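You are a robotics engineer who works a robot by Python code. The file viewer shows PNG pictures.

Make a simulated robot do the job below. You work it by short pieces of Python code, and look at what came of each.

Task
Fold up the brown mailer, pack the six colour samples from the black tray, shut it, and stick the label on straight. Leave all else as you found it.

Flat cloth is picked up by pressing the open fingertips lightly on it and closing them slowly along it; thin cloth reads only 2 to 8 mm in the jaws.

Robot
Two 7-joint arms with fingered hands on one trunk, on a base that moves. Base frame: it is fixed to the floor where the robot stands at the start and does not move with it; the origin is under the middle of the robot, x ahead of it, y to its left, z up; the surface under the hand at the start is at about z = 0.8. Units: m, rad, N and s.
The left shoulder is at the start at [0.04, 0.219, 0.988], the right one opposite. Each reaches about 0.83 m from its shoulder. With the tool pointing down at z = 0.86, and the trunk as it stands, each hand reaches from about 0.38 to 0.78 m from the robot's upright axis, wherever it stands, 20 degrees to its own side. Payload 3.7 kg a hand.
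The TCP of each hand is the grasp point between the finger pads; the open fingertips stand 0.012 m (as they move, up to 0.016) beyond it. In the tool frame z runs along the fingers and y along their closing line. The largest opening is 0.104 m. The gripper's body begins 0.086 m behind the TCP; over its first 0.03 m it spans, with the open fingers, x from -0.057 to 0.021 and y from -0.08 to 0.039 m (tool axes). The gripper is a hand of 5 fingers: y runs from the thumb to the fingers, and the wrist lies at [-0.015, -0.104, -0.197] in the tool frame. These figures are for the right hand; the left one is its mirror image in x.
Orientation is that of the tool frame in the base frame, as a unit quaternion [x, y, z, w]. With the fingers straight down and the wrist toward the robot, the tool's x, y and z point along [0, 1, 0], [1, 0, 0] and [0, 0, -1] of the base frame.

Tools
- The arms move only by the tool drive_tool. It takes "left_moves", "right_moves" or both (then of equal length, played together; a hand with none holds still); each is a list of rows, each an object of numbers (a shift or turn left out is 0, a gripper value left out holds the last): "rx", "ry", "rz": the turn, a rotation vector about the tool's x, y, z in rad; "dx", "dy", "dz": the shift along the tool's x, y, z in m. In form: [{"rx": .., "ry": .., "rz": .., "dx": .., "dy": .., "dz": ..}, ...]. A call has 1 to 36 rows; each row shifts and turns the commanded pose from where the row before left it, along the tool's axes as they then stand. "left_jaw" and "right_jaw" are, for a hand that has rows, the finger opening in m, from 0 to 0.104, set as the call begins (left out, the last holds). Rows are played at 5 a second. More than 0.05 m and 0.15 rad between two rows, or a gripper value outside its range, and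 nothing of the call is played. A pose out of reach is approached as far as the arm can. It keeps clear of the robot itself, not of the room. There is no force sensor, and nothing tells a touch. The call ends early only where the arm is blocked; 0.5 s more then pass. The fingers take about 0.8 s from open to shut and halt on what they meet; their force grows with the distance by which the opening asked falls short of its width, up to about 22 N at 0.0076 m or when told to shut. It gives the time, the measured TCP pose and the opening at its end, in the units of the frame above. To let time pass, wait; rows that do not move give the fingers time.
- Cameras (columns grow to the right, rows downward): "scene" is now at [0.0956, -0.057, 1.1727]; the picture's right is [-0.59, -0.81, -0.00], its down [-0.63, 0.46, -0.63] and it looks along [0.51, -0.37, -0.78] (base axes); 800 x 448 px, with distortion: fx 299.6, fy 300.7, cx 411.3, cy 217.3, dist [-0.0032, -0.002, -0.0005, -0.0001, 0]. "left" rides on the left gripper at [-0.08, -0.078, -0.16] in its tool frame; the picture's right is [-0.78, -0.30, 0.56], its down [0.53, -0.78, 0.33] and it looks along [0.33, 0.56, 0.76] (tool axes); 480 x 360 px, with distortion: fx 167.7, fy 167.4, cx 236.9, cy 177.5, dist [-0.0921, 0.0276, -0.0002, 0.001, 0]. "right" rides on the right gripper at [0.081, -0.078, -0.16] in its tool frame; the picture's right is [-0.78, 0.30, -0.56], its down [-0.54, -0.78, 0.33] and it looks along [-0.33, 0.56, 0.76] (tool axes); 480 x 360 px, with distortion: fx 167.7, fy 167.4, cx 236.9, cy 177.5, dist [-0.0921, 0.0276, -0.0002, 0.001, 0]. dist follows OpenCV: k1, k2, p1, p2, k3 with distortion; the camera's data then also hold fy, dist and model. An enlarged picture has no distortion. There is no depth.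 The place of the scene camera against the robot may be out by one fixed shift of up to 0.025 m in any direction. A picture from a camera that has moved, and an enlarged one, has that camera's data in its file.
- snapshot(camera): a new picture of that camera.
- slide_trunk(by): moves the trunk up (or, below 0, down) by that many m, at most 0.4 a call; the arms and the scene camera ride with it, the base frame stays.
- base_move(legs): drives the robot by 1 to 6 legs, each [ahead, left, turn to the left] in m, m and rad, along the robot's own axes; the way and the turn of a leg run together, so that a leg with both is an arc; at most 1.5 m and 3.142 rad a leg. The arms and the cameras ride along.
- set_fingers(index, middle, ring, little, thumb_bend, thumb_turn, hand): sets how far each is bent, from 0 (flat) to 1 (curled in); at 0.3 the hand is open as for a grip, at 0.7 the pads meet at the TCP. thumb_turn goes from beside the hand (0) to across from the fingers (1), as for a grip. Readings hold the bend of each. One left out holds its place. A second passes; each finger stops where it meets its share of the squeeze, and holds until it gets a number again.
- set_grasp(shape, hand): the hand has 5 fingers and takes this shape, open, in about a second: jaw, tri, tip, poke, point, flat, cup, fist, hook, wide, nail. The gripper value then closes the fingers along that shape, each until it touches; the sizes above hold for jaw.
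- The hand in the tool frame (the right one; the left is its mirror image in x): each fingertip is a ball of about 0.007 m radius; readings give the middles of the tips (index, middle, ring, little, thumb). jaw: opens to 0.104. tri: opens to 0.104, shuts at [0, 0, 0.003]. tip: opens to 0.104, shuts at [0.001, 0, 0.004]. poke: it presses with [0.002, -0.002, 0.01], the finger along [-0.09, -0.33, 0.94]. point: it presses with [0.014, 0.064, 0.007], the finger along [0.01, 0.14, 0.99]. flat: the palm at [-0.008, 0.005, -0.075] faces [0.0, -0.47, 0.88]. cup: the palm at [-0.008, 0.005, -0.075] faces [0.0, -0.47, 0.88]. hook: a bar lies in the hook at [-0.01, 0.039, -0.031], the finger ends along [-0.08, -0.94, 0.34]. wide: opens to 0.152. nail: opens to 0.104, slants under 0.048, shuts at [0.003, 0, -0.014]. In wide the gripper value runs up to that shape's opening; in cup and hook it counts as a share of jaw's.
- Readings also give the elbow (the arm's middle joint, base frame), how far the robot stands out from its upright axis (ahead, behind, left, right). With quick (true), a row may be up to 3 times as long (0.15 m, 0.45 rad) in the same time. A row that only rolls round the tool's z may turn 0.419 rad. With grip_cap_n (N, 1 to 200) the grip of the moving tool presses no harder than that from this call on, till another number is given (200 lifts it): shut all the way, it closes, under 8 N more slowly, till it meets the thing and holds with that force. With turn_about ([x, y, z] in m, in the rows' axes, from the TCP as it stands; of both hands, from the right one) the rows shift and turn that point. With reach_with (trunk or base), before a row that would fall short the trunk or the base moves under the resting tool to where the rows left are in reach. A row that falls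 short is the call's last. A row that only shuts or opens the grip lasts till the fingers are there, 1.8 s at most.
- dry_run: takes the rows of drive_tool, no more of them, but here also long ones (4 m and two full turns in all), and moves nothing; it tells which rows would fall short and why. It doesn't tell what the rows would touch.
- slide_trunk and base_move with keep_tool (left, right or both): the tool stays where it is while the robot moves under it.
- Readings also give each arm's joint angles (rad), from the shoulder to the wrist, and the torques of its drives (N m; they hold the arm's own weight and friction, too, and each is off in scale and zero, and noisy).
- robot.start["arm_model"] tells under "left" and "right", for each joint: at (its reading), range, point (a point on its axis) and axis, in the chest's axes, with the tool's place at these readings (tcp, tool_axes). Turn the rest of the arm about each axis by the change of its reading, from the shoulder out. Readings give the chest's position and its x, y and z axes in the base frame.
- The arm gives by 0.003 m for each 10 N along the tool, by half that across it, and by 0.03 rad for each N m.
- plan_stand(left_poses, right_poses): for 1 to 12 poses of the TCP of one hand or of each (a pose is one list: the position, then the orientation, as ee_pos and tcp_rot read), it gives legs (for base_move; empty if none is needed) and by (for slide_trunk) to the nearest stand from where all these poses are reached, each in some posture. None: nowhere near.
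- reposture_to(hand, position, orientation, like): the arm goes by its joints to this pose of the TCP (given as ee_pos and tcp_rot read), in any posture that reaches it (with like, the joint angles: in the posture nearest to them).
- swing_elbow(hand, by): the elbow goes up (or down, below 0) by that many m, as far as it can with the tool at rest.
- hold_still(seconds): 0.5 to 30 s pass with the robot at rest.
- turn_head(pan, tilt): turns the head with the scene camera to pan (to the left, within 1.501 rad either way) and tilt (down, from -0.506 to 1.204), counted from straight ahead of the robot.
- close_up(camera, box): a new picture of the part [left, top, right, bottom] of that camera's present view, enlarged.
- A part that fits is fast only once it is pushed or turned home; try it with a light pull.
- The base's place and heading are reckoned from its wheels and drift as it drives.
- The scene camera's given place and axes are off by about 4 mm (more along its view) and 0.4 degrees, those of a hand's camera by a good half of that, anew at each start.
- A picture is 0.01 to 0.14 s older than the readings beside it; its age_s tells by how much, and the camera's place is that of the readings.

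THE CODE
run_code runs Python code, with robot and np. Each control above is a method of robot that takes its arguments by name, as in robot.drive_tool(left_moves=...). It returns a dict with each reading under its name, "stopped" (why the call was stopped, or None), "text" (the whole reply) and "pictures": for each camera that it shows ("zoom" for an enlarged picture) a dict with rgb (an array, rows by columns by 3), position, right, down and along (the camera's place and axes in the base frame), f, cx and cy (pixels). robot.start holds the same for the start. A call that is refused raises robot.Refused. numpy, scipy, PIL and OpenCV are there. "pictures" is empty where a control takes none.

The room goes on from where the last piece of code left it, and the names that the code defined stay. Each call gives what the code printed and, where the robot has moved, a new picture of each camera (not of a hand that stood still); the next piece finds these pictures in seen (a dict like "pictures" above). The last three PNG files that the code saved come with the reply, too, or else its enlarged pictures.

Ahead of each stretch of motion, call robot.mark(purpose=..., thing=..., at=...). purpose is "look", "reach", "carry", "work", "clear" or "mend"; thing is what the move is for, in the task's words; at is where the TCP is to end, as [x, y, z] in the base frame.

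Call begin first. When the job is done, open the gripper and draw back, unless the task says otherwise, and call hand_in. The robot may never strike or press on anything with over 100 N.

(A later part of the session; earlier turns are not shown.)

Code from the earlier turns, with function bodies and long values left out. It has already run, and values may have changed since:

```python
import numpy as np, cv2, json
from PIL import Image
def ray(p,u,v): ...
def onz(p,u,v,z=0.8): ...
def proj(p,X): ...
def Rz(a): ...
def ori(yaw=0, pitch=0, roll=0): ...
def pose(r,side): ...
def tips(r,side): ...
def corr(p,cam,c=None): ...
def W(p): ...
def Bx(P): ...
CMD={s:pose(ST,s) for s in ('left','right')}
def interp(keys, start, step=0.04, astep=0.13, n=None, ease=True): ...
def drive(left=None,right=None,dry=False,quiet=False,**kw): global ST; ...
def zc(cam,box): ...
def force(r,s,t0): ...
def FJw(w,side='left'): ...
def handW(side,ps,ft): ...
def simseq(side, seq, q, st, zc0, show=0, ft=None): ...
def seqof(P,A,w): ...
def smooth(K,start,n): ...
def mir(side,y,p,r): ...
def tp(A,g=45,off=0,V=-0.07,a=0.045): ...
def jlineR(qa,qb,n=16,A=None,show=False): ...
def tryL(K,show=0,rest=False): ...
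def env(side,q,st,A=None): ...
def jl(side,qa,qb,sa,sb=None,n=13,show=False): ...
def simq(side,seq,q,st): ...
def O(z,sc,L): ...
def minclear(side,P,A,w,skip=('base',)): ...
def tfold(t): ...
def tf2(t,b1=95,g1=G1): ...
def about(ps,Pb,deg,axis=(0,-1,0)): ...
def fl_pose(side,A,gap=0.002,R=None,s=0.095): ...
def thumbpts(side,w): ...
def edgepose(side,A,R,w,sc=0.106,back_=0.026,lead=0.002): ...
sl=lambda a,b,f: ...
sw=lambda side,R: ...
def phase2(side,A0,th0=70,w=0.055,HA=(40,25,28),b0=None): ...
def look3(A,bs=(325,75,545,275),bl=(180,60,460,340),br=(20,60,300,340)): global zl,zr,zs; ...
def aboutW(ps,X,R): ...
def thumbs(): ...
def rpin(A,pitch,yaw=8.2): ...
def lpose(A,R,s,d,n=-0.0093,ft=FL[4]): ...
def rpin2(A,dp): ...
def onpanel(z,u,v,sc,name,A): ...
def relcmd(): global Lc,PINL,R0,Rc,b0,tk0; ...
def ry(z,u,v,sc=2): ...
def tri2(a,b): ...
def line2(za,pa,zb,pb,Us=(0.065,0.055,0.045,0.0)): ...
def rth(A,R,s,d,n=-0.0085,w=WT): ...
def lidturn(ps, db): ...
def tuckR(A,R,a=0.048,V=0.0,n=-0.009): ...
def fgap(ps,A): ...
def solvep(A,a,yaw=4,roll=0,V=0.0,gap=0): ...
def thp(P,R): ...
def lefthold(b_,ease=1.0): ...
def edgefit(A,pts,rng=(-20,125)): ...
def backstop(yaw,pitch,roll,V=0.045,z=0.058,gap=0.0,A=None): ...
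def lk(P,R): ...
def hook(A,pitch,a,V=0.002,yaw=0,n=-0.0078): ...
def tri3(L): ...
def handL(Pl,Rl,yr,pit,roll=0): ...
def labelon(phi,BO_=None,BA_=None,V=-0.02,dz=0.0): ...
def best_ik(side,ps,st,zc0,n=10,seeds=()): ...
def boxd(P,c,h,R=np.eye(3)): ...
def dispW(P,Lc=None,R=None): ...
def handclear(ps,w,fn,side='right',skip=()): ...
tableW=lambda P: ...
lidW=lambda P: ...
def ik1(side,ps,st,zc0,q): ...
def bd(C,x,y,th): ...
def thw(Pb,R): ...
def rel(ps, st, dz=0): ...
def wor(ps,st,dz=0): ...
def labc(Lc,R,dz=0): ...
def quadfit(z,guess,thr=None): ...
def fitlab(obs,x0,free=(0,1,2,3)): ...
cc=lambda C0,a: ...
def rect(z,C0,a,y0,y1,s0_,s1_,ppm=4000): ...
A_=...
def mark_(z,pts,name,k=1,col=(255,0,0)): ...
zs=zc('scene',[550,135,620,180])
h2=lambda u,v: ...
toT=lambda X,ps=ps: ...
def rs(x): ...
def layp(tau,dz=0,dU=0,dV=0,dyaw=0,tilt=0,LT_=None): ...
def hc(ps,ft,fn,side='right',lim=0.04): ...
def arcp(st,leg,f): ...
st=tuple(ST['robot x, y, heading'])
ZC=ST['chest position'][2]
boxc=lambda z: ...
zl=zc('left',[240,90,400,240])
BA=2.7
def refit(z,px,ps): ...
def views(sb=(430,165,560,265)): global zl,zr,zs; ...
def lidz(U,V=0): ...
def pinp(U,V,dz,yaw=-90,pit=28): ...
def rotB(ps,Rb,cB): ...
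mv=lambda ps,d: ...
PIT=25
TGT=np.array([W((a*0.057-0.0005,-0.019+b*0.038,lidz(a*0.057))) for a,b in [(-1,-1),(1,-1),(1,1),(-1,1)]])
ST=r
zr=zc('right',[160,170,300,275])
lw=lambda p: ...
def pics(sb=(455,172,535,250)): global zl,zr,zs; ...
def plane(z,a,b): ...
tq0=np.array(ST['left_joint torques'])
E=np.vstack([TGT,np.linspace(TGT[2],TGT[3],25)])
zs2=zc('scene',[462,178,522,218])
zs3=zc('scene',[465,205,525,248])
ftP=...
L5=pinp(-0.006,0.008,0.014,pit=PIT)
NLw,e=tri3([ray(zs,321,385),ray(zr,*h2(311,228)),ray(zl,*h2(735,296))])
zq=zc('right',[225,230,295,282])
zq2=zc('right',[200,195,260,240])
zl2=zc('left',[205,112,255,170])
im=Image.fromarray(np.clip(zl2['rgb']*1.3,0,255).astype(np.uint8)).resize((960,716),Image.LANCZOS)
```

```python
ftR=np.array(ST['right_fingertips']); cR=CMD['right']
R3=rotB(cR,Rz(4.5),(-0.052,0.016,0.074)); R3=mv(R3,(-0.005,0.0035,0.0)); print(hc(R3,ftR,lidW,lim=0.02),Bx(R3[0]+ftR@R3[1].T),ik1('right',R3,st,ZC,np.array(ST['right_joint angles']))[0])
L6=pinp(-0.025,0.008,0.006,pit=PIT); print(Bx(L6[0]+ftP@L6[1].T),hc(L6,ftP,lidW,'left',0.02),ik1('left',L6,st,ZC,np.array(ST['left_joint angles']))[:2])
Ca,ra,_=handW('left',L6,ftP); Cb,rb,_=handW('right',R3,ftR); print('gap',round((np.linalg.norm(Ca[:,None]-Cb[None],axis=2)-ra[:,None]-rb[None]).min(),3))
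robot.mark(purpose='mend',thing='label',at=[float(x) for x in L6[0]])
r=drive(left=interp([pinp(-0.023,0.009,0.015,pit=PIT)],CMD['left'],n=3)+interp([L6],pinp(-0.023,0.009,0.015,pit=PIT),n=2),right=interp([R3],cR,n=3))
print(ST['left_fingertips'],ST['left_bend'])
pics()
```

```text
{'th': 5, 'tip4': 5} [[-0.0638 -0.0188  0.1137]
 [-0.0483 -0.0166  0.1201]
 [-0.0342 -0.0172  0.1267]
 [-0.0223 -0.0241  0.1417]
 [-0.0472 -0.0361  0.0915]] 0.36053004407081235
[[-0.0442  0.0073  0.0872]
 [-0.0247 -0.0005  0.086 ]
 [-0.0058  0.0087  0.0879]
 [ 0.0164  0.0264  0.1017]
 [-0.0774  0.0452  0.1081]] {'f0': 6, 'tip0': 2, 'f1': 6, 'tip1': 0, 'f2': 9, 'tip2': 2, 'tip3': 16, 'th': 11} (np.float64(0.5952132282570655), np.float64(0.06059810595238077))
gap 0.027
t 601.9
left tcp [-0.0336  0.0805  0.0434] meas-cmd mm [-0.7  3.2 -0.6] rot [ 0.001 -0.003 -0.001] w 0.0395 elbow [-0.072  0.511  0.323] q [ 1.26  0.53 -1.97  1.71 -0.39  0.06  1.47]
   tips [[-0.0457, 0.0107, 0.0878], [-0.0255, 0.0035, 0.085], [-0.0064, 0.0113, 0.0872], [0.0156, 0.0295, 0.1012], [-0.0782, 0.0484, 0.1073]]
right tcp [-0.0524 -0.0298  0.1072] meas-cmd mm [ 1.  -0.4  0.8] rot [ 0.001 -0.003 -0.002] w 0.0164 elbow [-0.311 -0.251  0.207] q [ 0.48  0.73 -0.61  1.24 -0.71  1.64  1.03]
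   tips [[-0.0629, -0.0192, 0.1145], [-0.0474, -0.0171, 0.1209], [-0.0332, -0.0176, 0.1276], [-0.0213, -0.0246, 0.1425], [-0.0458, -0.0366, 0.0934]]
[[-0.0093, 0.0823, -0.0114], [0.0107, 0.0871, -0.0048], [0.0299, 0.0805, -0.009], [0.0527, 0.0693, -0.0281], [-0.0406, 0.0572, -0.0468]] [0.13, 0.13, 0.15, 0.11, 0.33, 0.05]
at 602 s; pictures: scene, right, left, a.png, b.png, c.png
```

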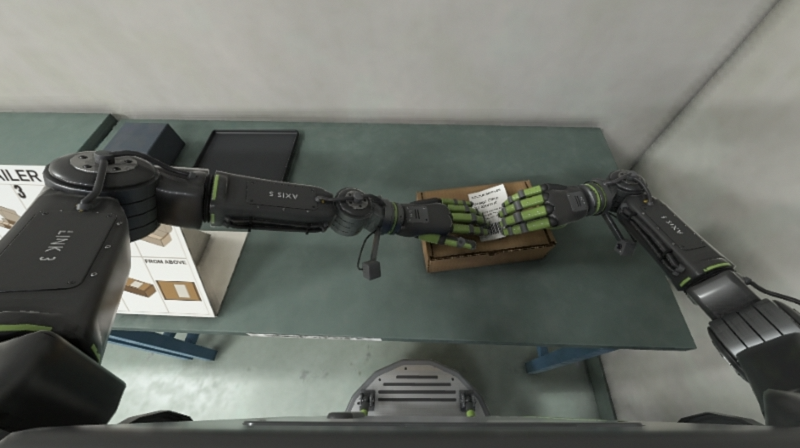

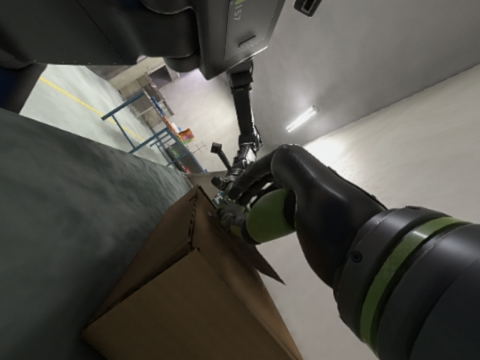

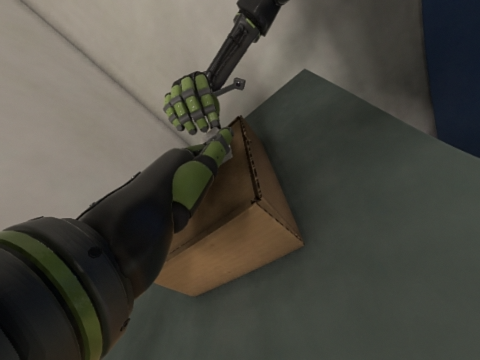

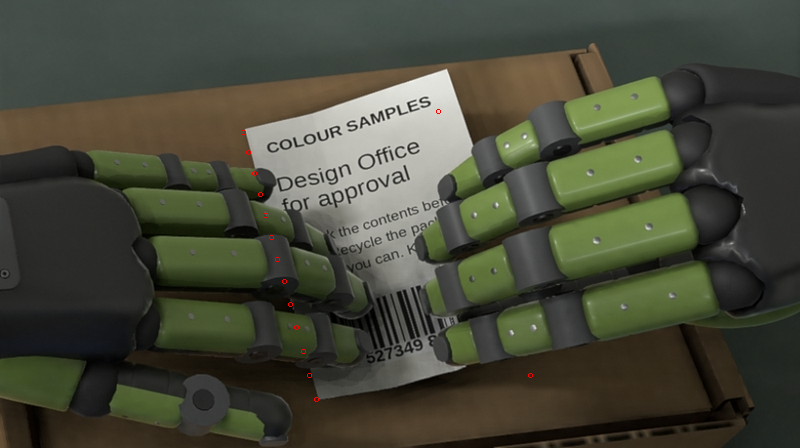

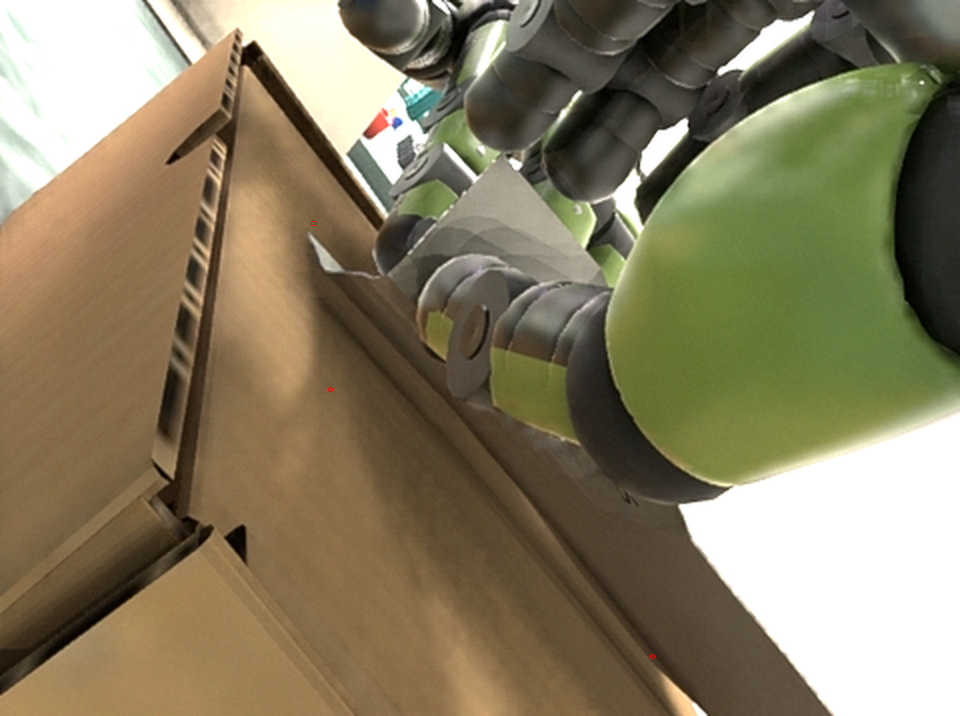

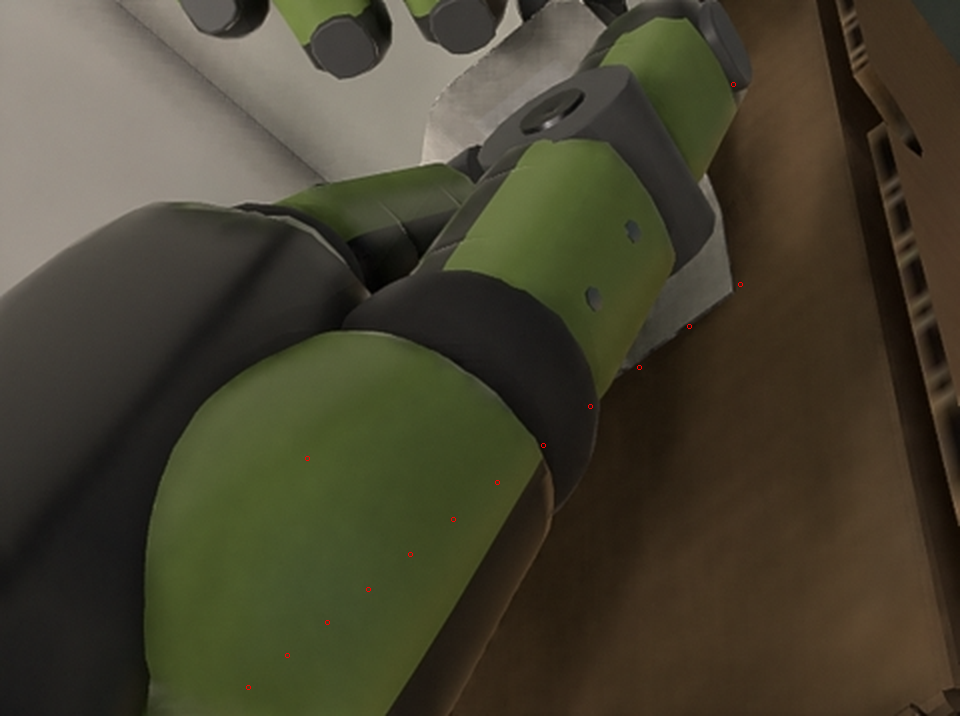

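```python
tq0=np.array(ST['left_joint torques'])
L7=pinp(-0.024,0.0045,0.002,pit=PIT); L8=pinp(-0.024,0.0045,-0.012,pit=PIT)
robot.mark(purpose='work',thing='label',at=[float(x) for x in L8[0]])
r=drive(left=[L7]+interp([L8],L7,n=4,ease=False)+[L8])
print(ST['left_fingertips'],ST['left_bend'],force(ST,'left',tq0))
pics()
```

```text
t 603.6
left tcp [-0.0317  0.0729  0.0327] meas-cmd mm [ 0.3 -0.9  6.7] rot [-0.032 -0.008 -0.002] w 0.0393 elbow [-0.081  0.512  0.303] q [ 1.17  0.52 -1.89  1.66 -0.42  0.1   1.42]
   tips [[-0.045, 0.0045, 0.0779], [-0.0238, -0.0022, 0.0778], [-0.0044, 0.0046, 0.0773], [0.0171, 0.0237, 0.0925], [-0.0767, 0.043, 0.0974]]
[[-0.0103, 0.0818, -0.0102], [0.0109, 0.0871, -0.0058], [0.0302, 0.0802, -0.0073], [0.0527, 0.0693, -0.0281], [-0.0406, 0.0572, -0.0468]] [0.12, 0.13, 0.15, 0.11, 0.33, 0.05] [  0.3  -0.2 -15.3]
at 604 s; pictures: scene, left, a.png, b.png, c.png
```

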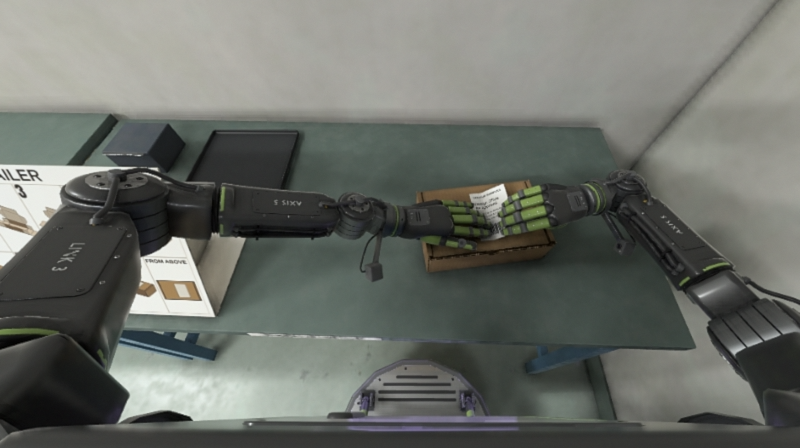

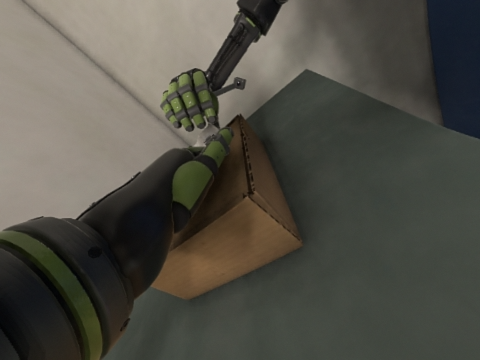

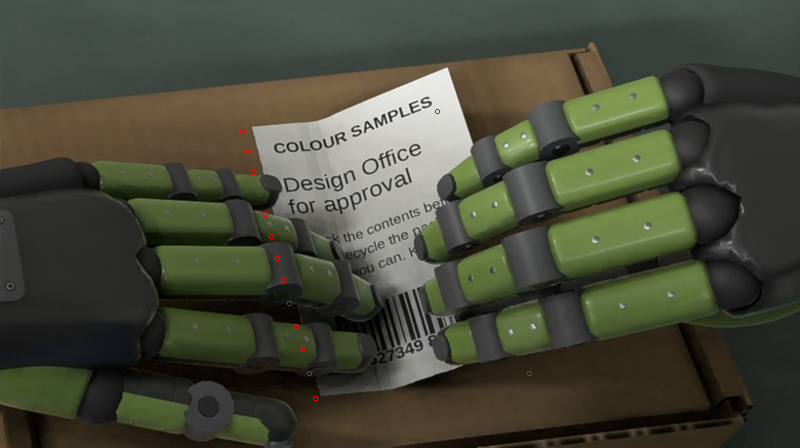

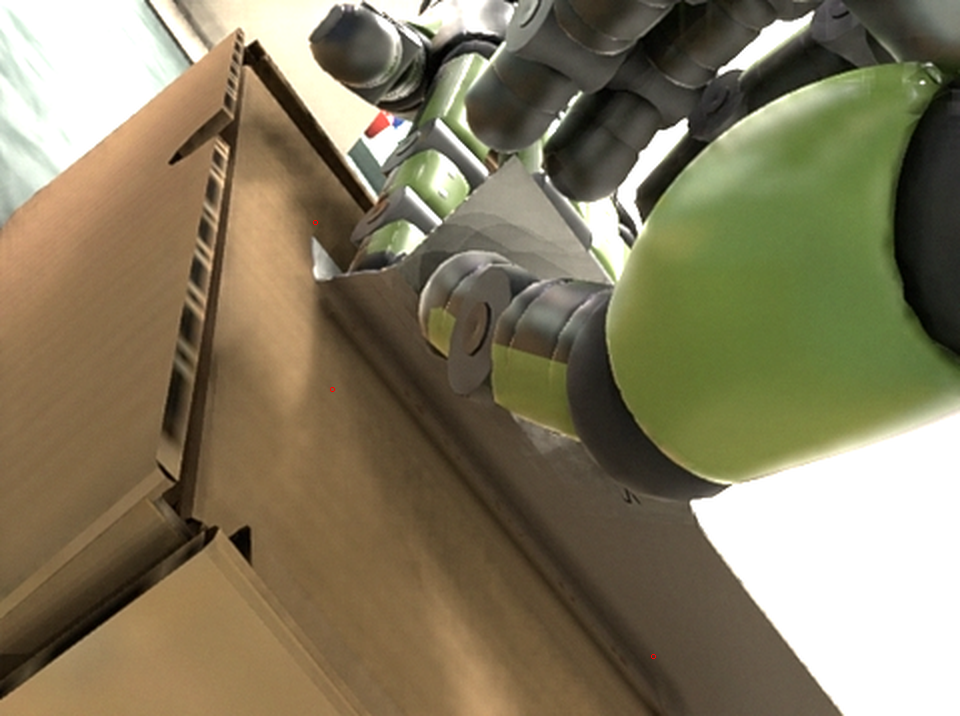

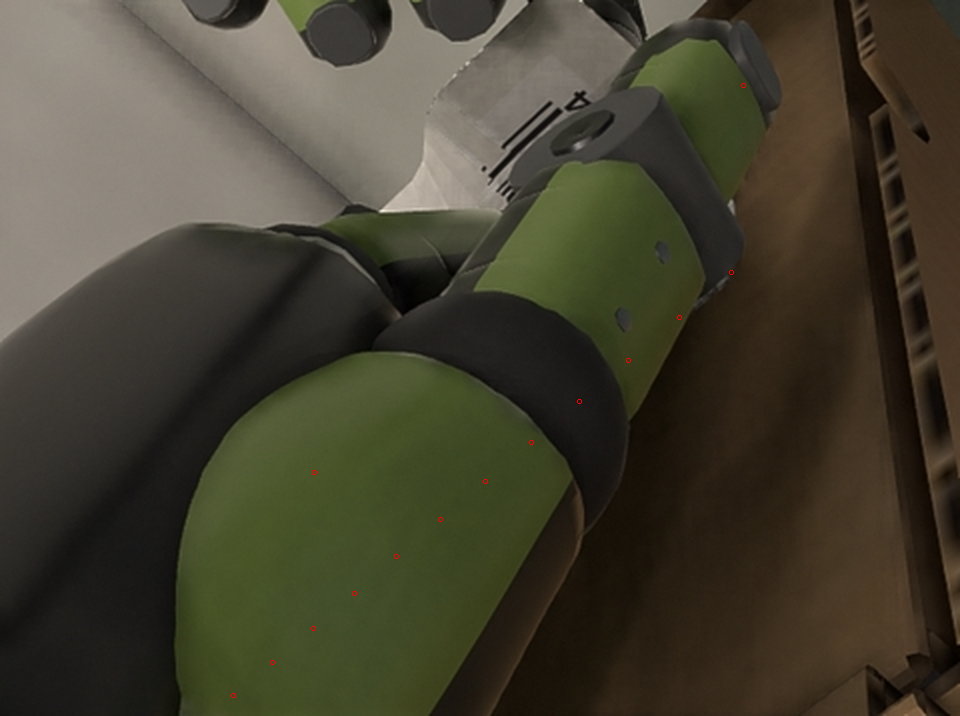

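```python
cR=CMD['right']; yv=cR[1][:,1]
R4=mv((cR[0]+yv*0.0215,cR[1]),(0,0.002,0.005)); F60=np.array(FJw(0.06,'right'))
print(Bx(R4[0]+F60@R4[1].T),hc(R4,F60,lidW,lim=0.03))
Ca,ra,_=handW('left',pose(ST,'left'),ftP); Cb,rb,_=handW('right',R4,F60); print('gap',round((np.linalg.norm(Ca[:,None]-Cb[None],axis=2)-ra[:,None]-rb[None]).min(),3))
robot.mark(purpose='clear',thing='label',at=[float(x) for x in R4[0]])
r=drive(right=interp([R4],cR,n=2,ease=False)+[R4],right_jaw=0.06)
print(ST['right_fingertips'],force(ST,'left',tq0),Bx(tips(ST,'left')))
def pics(sb=(455,172,535,250)):
    global zs,zr,zl
    zs=zc('scene',sb)
    r0=corr(robot.snapshot(camera='right')['pictures']['right'],'right'); c=proj(r0,[W((-0.025,-0.02,0.085))])[0]; zr=zc('right',[c[0]-60,c[1]-45,c[0]+60,c[1]+45]); zr['rgb']=np.clip(zr['rgb']*1.8,0,255).astype(np.uint8)
    l0=corr(robot.snapshot(camera='left')['pictures']['left'],'left'); c=proj(l0,[W((-0.02,-0.02,0.085))])[0]; zl=zc('left',[c[0]-48,c[1]-36,c[0]+48,c[1]+36])
    E=np.vstack([TGT,np.linspace(TGT[2],TGT[3],13)])
    mark_(zs,E,'a.png'); mark_(zr,TGT,'b.png',2); mark_(zl,E,'c.png',2)
pics()
```

```text
[[-0.0799  0.0074  0.1509]
 [-0.0641  0.0097  0.1569]
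 [-0.0488  0.0085  0.1652]
 [-0.0376  0.0002  0.1782]
 [-0.0472 -0.0347  0.0978]] {'th': 16, 'tip4': 11}
gap 0.029
t 604.7
right tcp [-0.0602 -0.0147  0.1263] meas-cmd mm [ 1.   0.8 -1.2] rot [-0.001 -0.001 -0.001] w 0.061 elbow [-0.32  -0.255  0.215] q [ 0.46  0.76 -0.6   1.36 -0.7   1.57  1.09]
   tips [[-0.0786, 0.0085, 0.149], [-0.0634, 0.0102, 0.1554], [-0.0478, 0.0092, 0.163], [-0.0371, 0.0023, 0.1767], [-0.0466, -0.033, 0.0966]]
[[0.006, 0.0366, 0.0045], [-0.0106, 0.0368, 0.0039], [-0.0276, 0.0362, 0.0004], [-0.0416, 0.0387, -0.0118], [0.0003, -0.0373, 0.003]] [ -1.    0.6 -12.7] [[-0.0429  0.0049  0.0792]
 [-0.023  -0.0035  0.0783]
 [-0.0048  0.0061  0.0797]
 [ 0.0177  0.0243  0.0929]
 [-0.0762  0.0437  0.0977]]
at 605 s; pictures: scene, right, a.png, b.png, c.png
```

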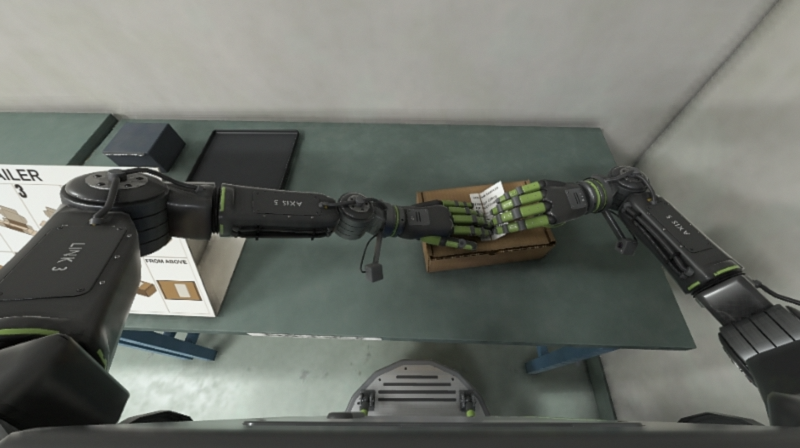

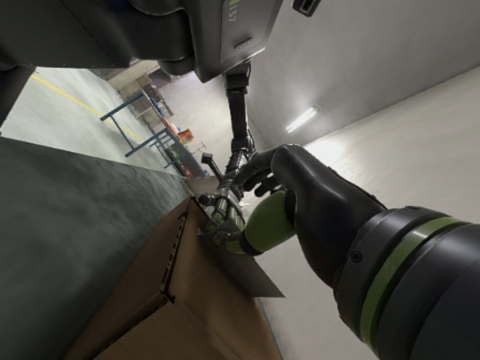

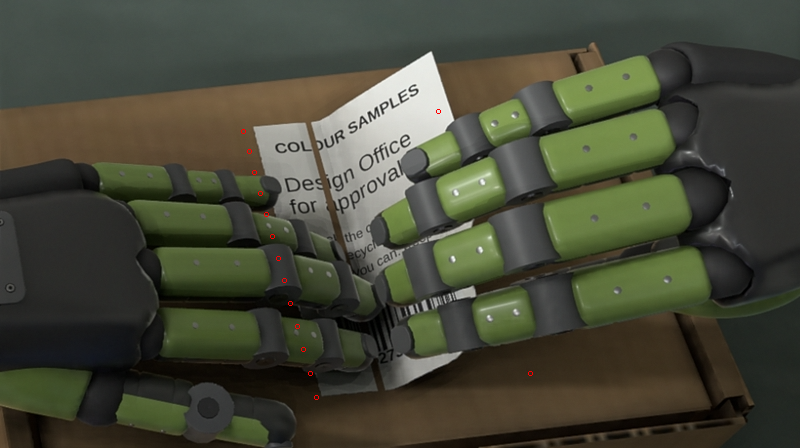

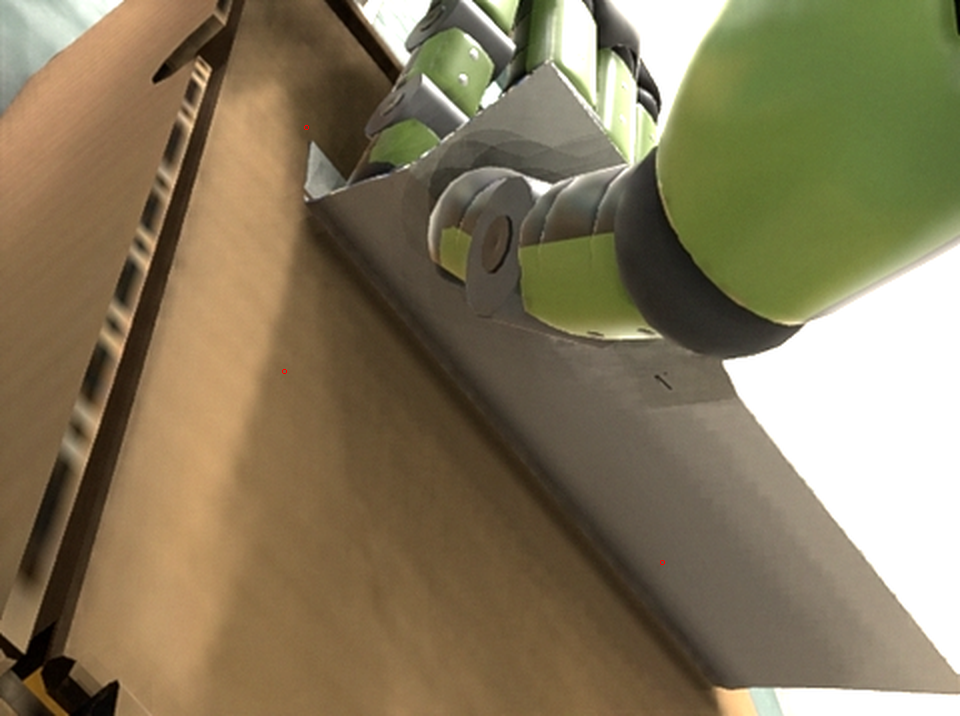

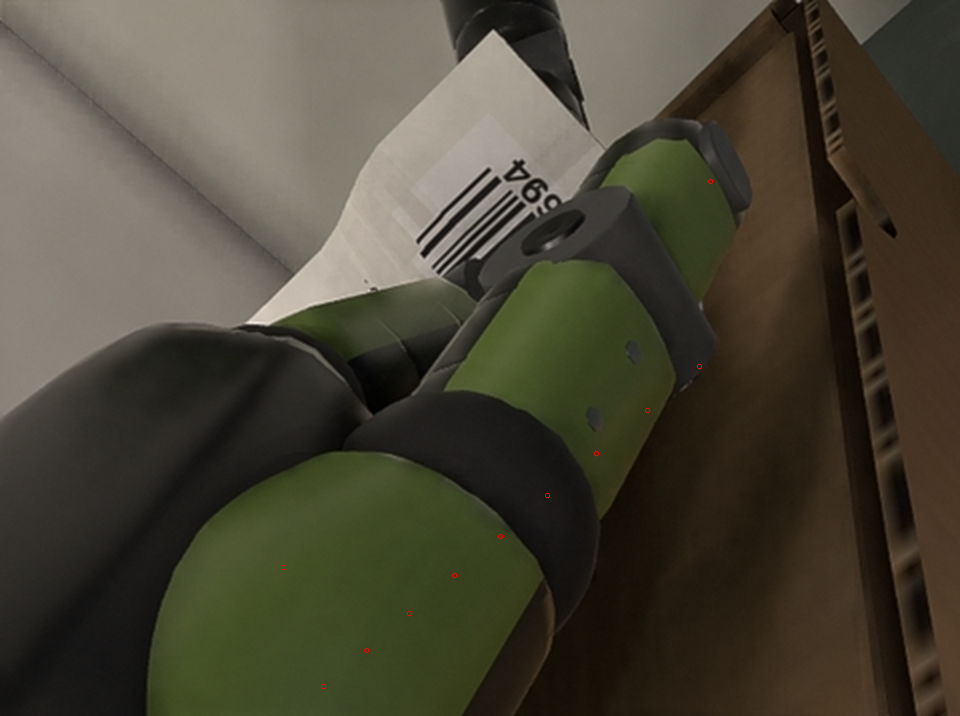

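```python
cR=CMD['right']; tqR0=np.array(ST['right_joint torques']); R5=mv(cR,(0,-0.006,0.011))
robot.mark(purpose='clear',thing='label',at=[float(x) for x in R5[0]])
r=drive(right=interp([R5],cR,n=2,ease=False))
print(ST['right_fingertips'],force(ST,'left',tq0),force(ST,'right',tqR0),Bx(tips(ST,'left')))
pics()
```

```text
t 605.6
right tcp [-0.0599 -0.0205  0.1372] meas-cmd mm [ 1.4  1.  -1.3] rot [-0.001 -0.001 -0.001] w 0.061 elbow [-0.32  -0.262  0.219] q [ 0.47  0.78 -0.59  1.38 -0.68  1.57  1.11]
   tips [[-0.0783, 0.0028, 0.1599], [-0.0631, 0.0045, 0.1663], [-0.0475, 0.0034, 0.1739], [-0.0367, -0.0035, 0.1876], [-0.0463, -0.0387, 0.1075]]
[[0.006, 0.0366, 0.0045], [-0.0106, 0.0368, 0.0039], [-0.0276, 0.0362, 0.0004], [-0.0416, 0.0387, -0.0118], [0.0003, -0.0373, 0.003]] [ -0.7   1.1 -10.8] [-0.8 -0.8 -0.2] [[-0.043   0.0029  0.0797]
 [-0.023  -0.0035  0.0779]
 [-0.004   0.0058  0.0794]
 [ 0.0176  0.024   0.0912]
 [-0.0762  0.0433  0.0965]]
at 606 s; pictures: scene, right, a.png, b.png, c.png
```

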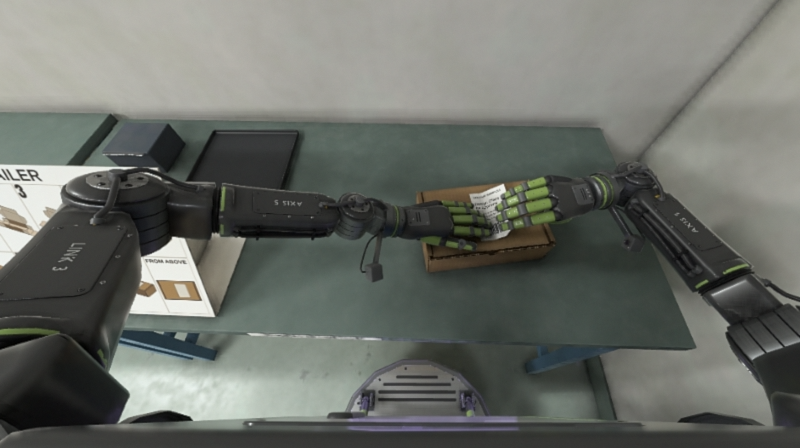

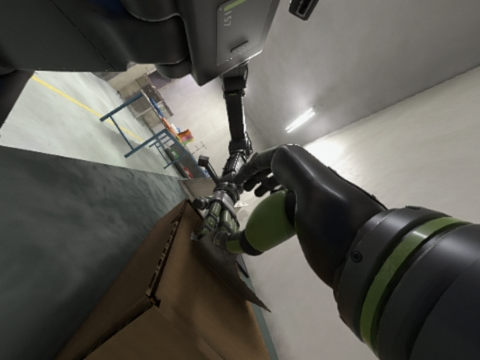

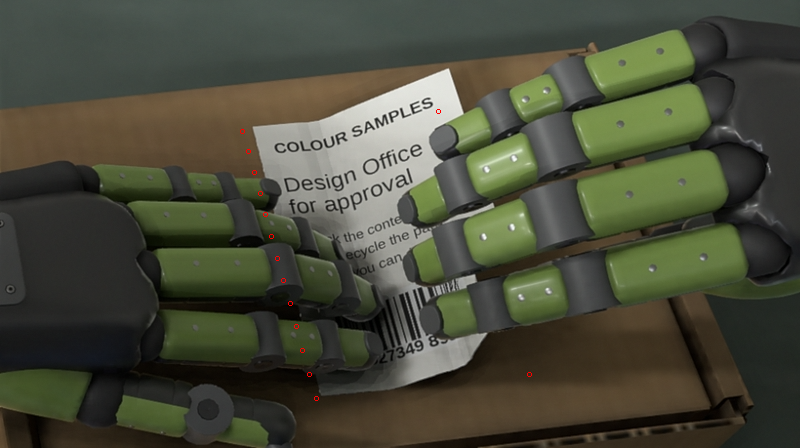

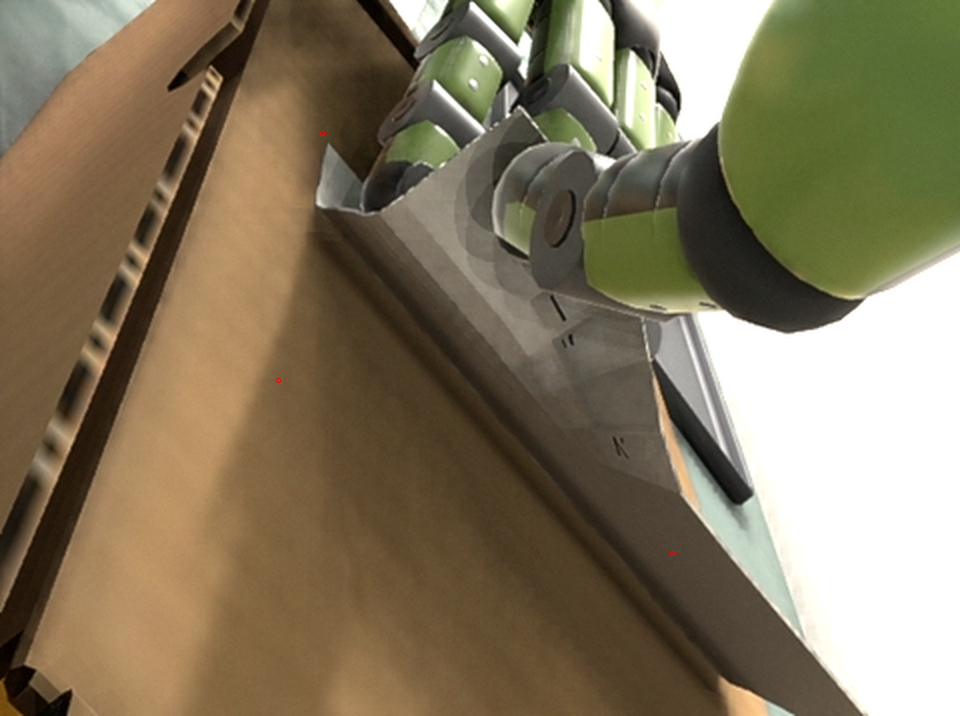

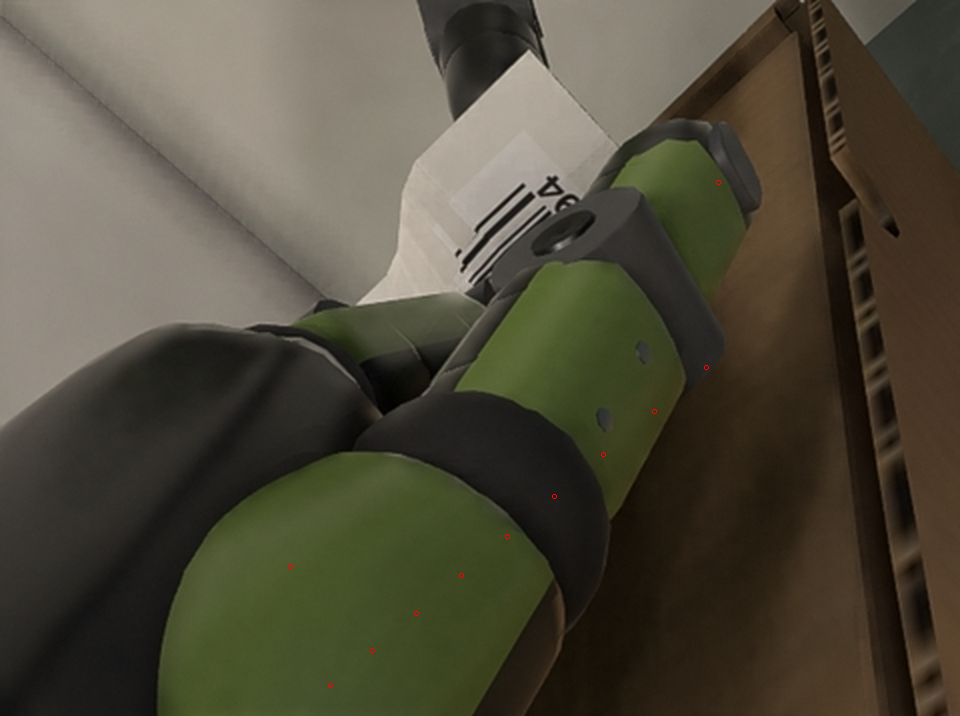

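```python
cR=CMD['right']; R6=mv(cR,(0,-0.014,0.022))
robot.mark(purpose='clear',thing='label',at=[float(x) for x in R6[0]])
r=drive(right=interp([R6],cR,n=3,ease=False))
print(ST['right_fingertips'],force(ST,'left',tq0),force(ST,'right',tqR0),Bx(tips(ST,'left')))
pics()
```

```text
t 606.7
right tcp [-0.0603 -0.0358  0.1594] meas-cmd mm [ 0.9 -0.3 -1.1] rot [-0.    -0.003 -0.002] w 0.061 elbow [-0.321 -0.272  0.227] q [ 0.48  0.82 -0.57  1.41 -0.65  1.59  1.15]
   tips [[-0.0787, -0.0125, 0.1821], [-0.0635, -0.0108, 0.1885], [-0.048, -0.0119, 0.1961], [-0.0372, -0.0188, 0.2099], [-0.0466, -0.0541, 0.1298]]
[[0.006, 0.0366, 0.0045], [-0.0106, 0.0368, 0.0039], [-0.0276, 0.0362, 0.0004], [-0.0416, 0.0387, -0.0118], [0.0003, -0.0373, 0.003]] [  0.8   0.9 -13.1] [-1.8 -2.3 -0. ] [[-0.044   0.0033  0.0779]
 [-0.0234 -0.0043  0.0778]
 [-0.0046  0.0045  0.0785]
 [ 0.0166  0.0227  0.0923]
 [-0.0772  0.0422  0.0972]]
at 607 s; pictures: scene, right, a.png, b.png, c.png
```

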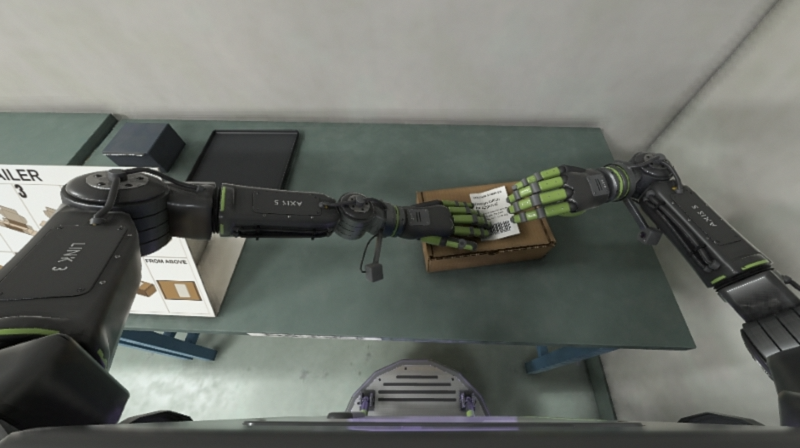

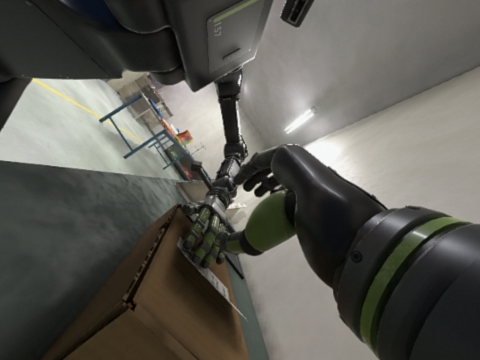

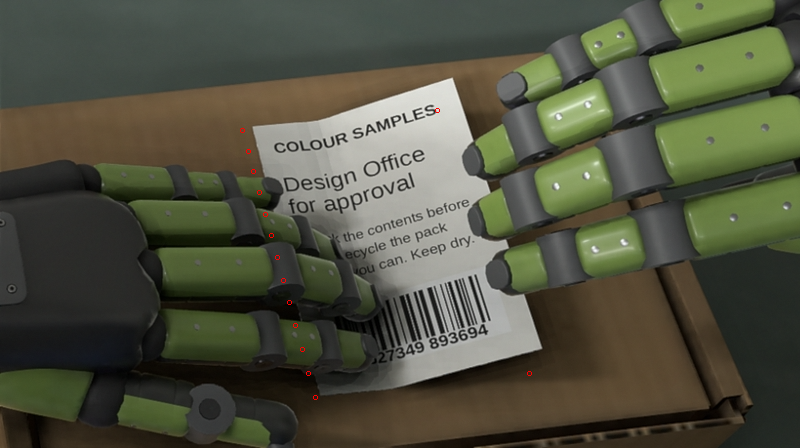

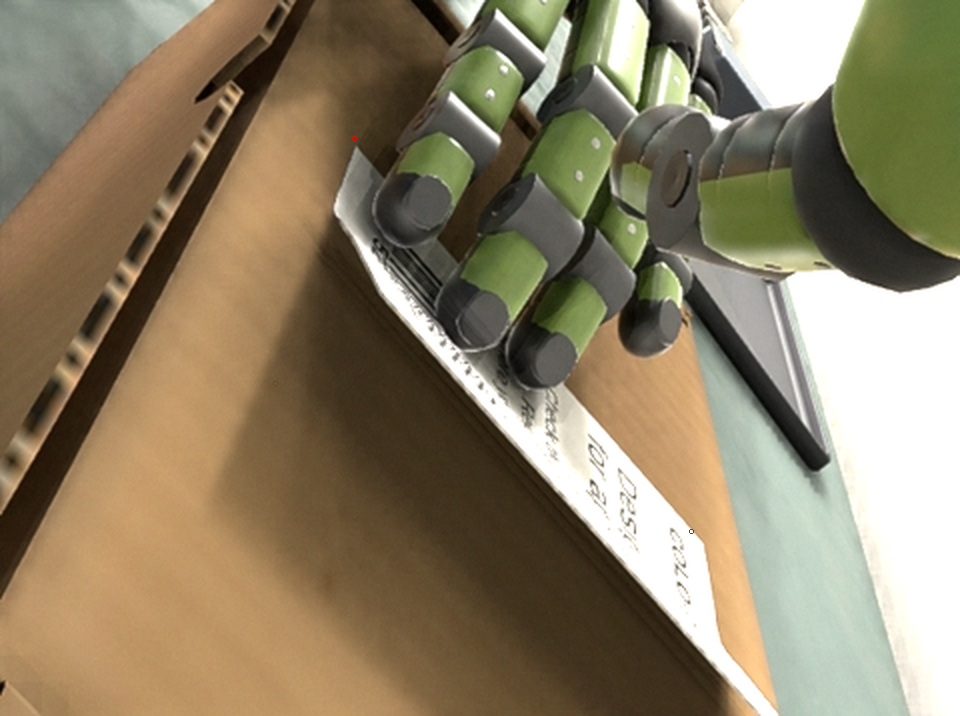

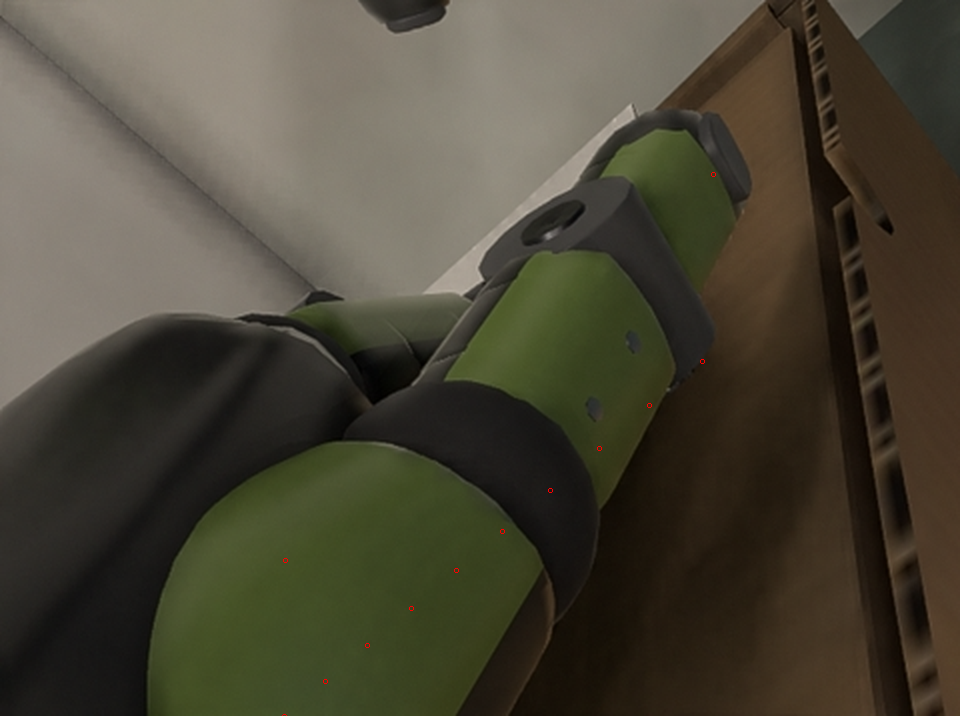

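```python
zsB=zs
L9=pinp(-0.024,0.0055,0.012,pit=PIT); L10=pinp(0.026,0.005,0.014,pit=PIT)
PL=interp([L9],CMD['left'],n=3,ease=False)+interp([L10],L9,n=3)
robot.mark(purpose='reach',thing='label',at=[float(x) for x in L10[0]])
r=drive(left=PL)
print(ST['left_fingertips'],force(ST,'left',tq0))
pics()
```

```text
t 608.6
left tcp [0.0185 0.0759 0.0541] meas-cmd mm [0.5 1.6 1.2] rot [ 0.001 -0.003 -0.003] w 0.0399 elbow [-0.067  0.495  0.332] q [ 1.29  0.48 -1.92  1.54 -0.35  0.22  1.47]
   tips [[0.0072, 0.0066, 0.0957], [0.0266, -0.0011, 0.0964], [0.0463, 0.0073, 0.0976], [0.0676, 0.0248, 0.1119], [-0.0262, 0.0439, 0.118]]
[[-0.0086, 0.0807, -0.0091], [0.0109, 0.0874, -0.0054], [0.0306, 0.0797, -0.0089], [0.0527, 0.0693, -0.0281], [-0.0406, 0.0572, -0.0468]] [ 1.8 -2.4 -0.8]
at 609 s; pictures: scene, left, a.png, b.png, c.png
```

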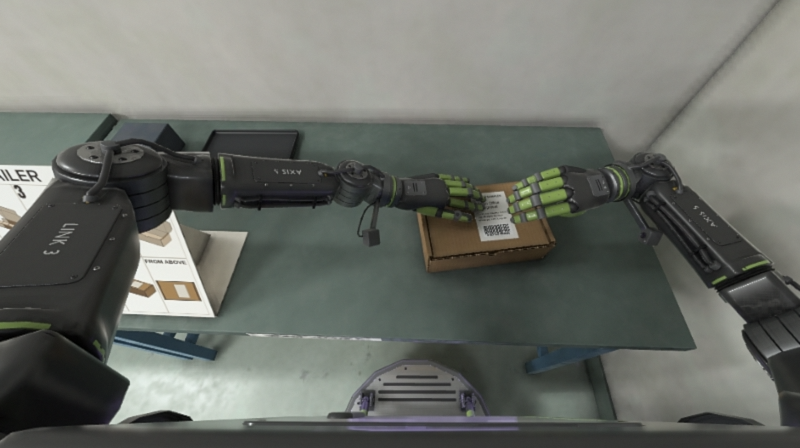

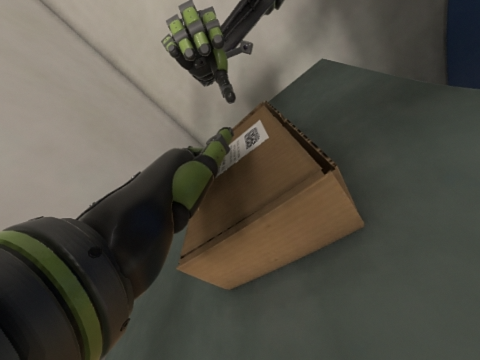

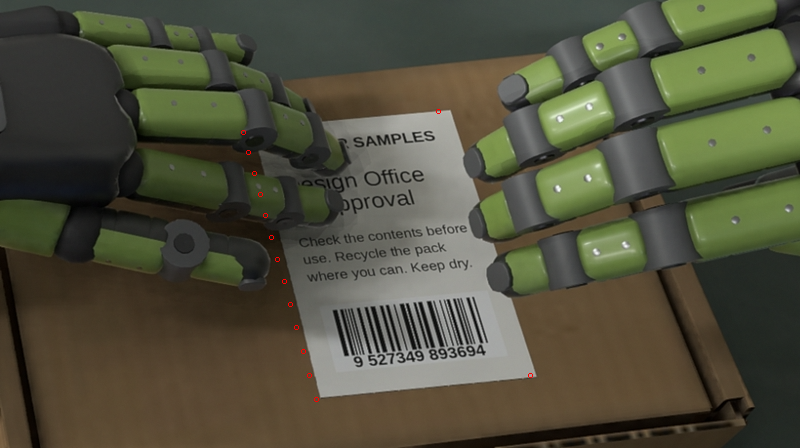

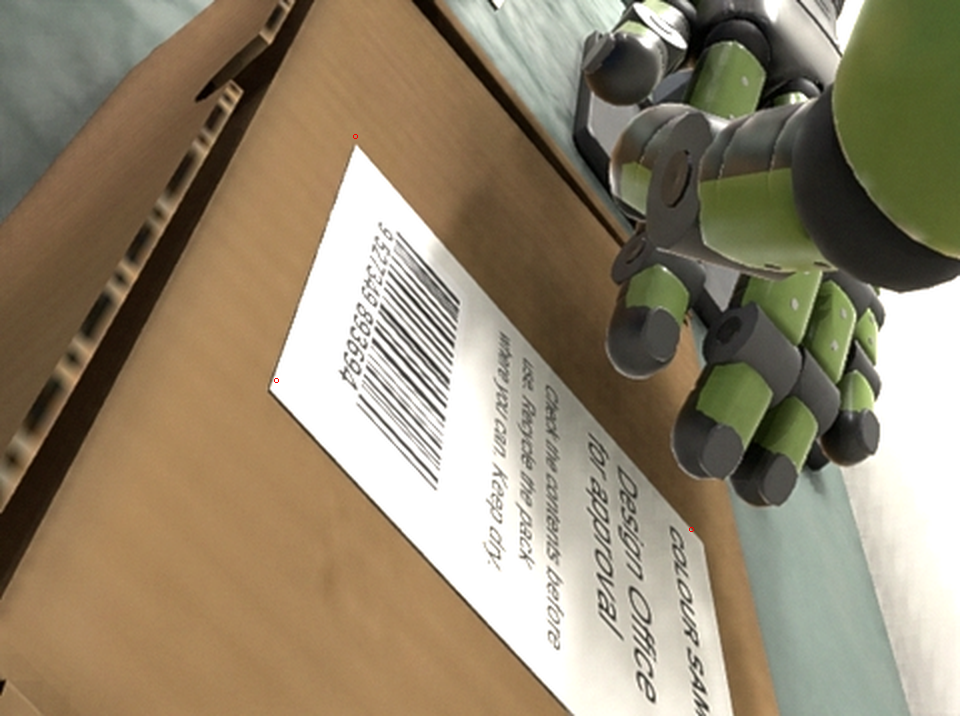

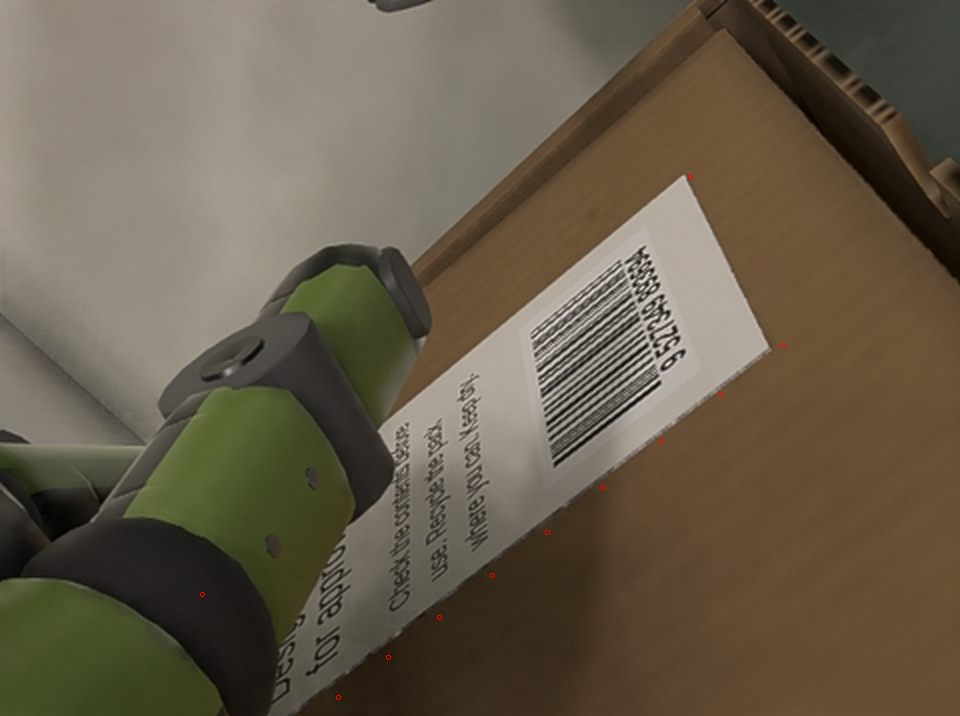

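```python
cR=CMD['right']; RR=(W((-0.075,-0.20,0.215)),Rz(BA)@ori(58,48,0))
PR=smooth([(mv(cR,(-0.003,-0.06,0.03))[0],sl(cR[1],RR[1],0.35)),RR],cR,9)
print(simseq('right',seqof(PR,A_,0.104),np.array(ST['right_joint angles']),st,ZC,0)[1],[min(hc(p,FJw(0.104,'right'),lidW,lim=0.2).values()) for p in PR])
La=pinp(0.022,0.003,0.001,pit=PIT); Lb=pinp(0.022,0.003,-0.007,pit=PIT); Lc=pinp(0.022,0.009,-0.007,pit=PIT)
PL=interp([La],CMD['left'],n=2,ease=False)+interp([Lb],La,n=3,ease=False)+[Lb]+interp([Lc],Lb,n=3,ease=False)
zsC=zc('scene',(455,172,535,250))
robot.mark(purpose='work',thing='label',at=[float(x) for x in Lc[0]])
r=drive(left=PL,right=PR,right_jaw=0.104)
print(ST['left_fingertips'],force(ST,'left',tq0))
pics()
```

```text
err 0.0001 marg 0.44 card 0.533 cab 0.163 lid 0.151 table 0.158 sw 0.45 dq 0.20 [33, 44, 53, 64, 77, 92, 107, 123, 132]
t 611.0
left tcp [0.013  0.0757 0.0368] meas-cmd mm [-1.  -2.6  5. ] rot [-0.017 -0.005 -0.005] w 0.0398 elbow [-0.075  0.5    0.308] q [ 1.21  0.49 -1.87  1.51 -0.36  0.24  1.41]
   tips [[0.0001, 0.0065, 0.0815], [0.0216, -0.0009, 0.0808], [0.0406, 0.0079, 0.0816], [0.0619, 0.0255, 0.0957], [-0.0319, 0.045, 0.1012]]
right tcp [-0.0748 -0.2     0.2167] meas-cmd mm [0.2 0.  1.7] rot [-0.003 -0.005 -0.002] w 0.1039 elbow [-0.448 -0.346  0.375] q [-0.41  1.45  0.05  1.62 -0.05  1.1   1.21]
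   tips [[-0.0584, -0.1618, 0.258], [-0.0435, -0.1695, 0.2577], [-0.0297, -0.182, 0.2607], [-0.0254, -0.2033, 0.2723], [-0.0945, -0.2328, 0.1705]]
[[-0.0098, 0.0821, -0.0105], [0.0116, 0.0878, -0.0054], [0.0306, 0.0797, -0.0089], [0.0527, 0.0693, -0.0281], [-0.0406, 0.0572, -0.0468]] [ 0.6  3.5 -7.8]
at 611 s; pictures: scene, right, left, a.png, b.png, c.png
```

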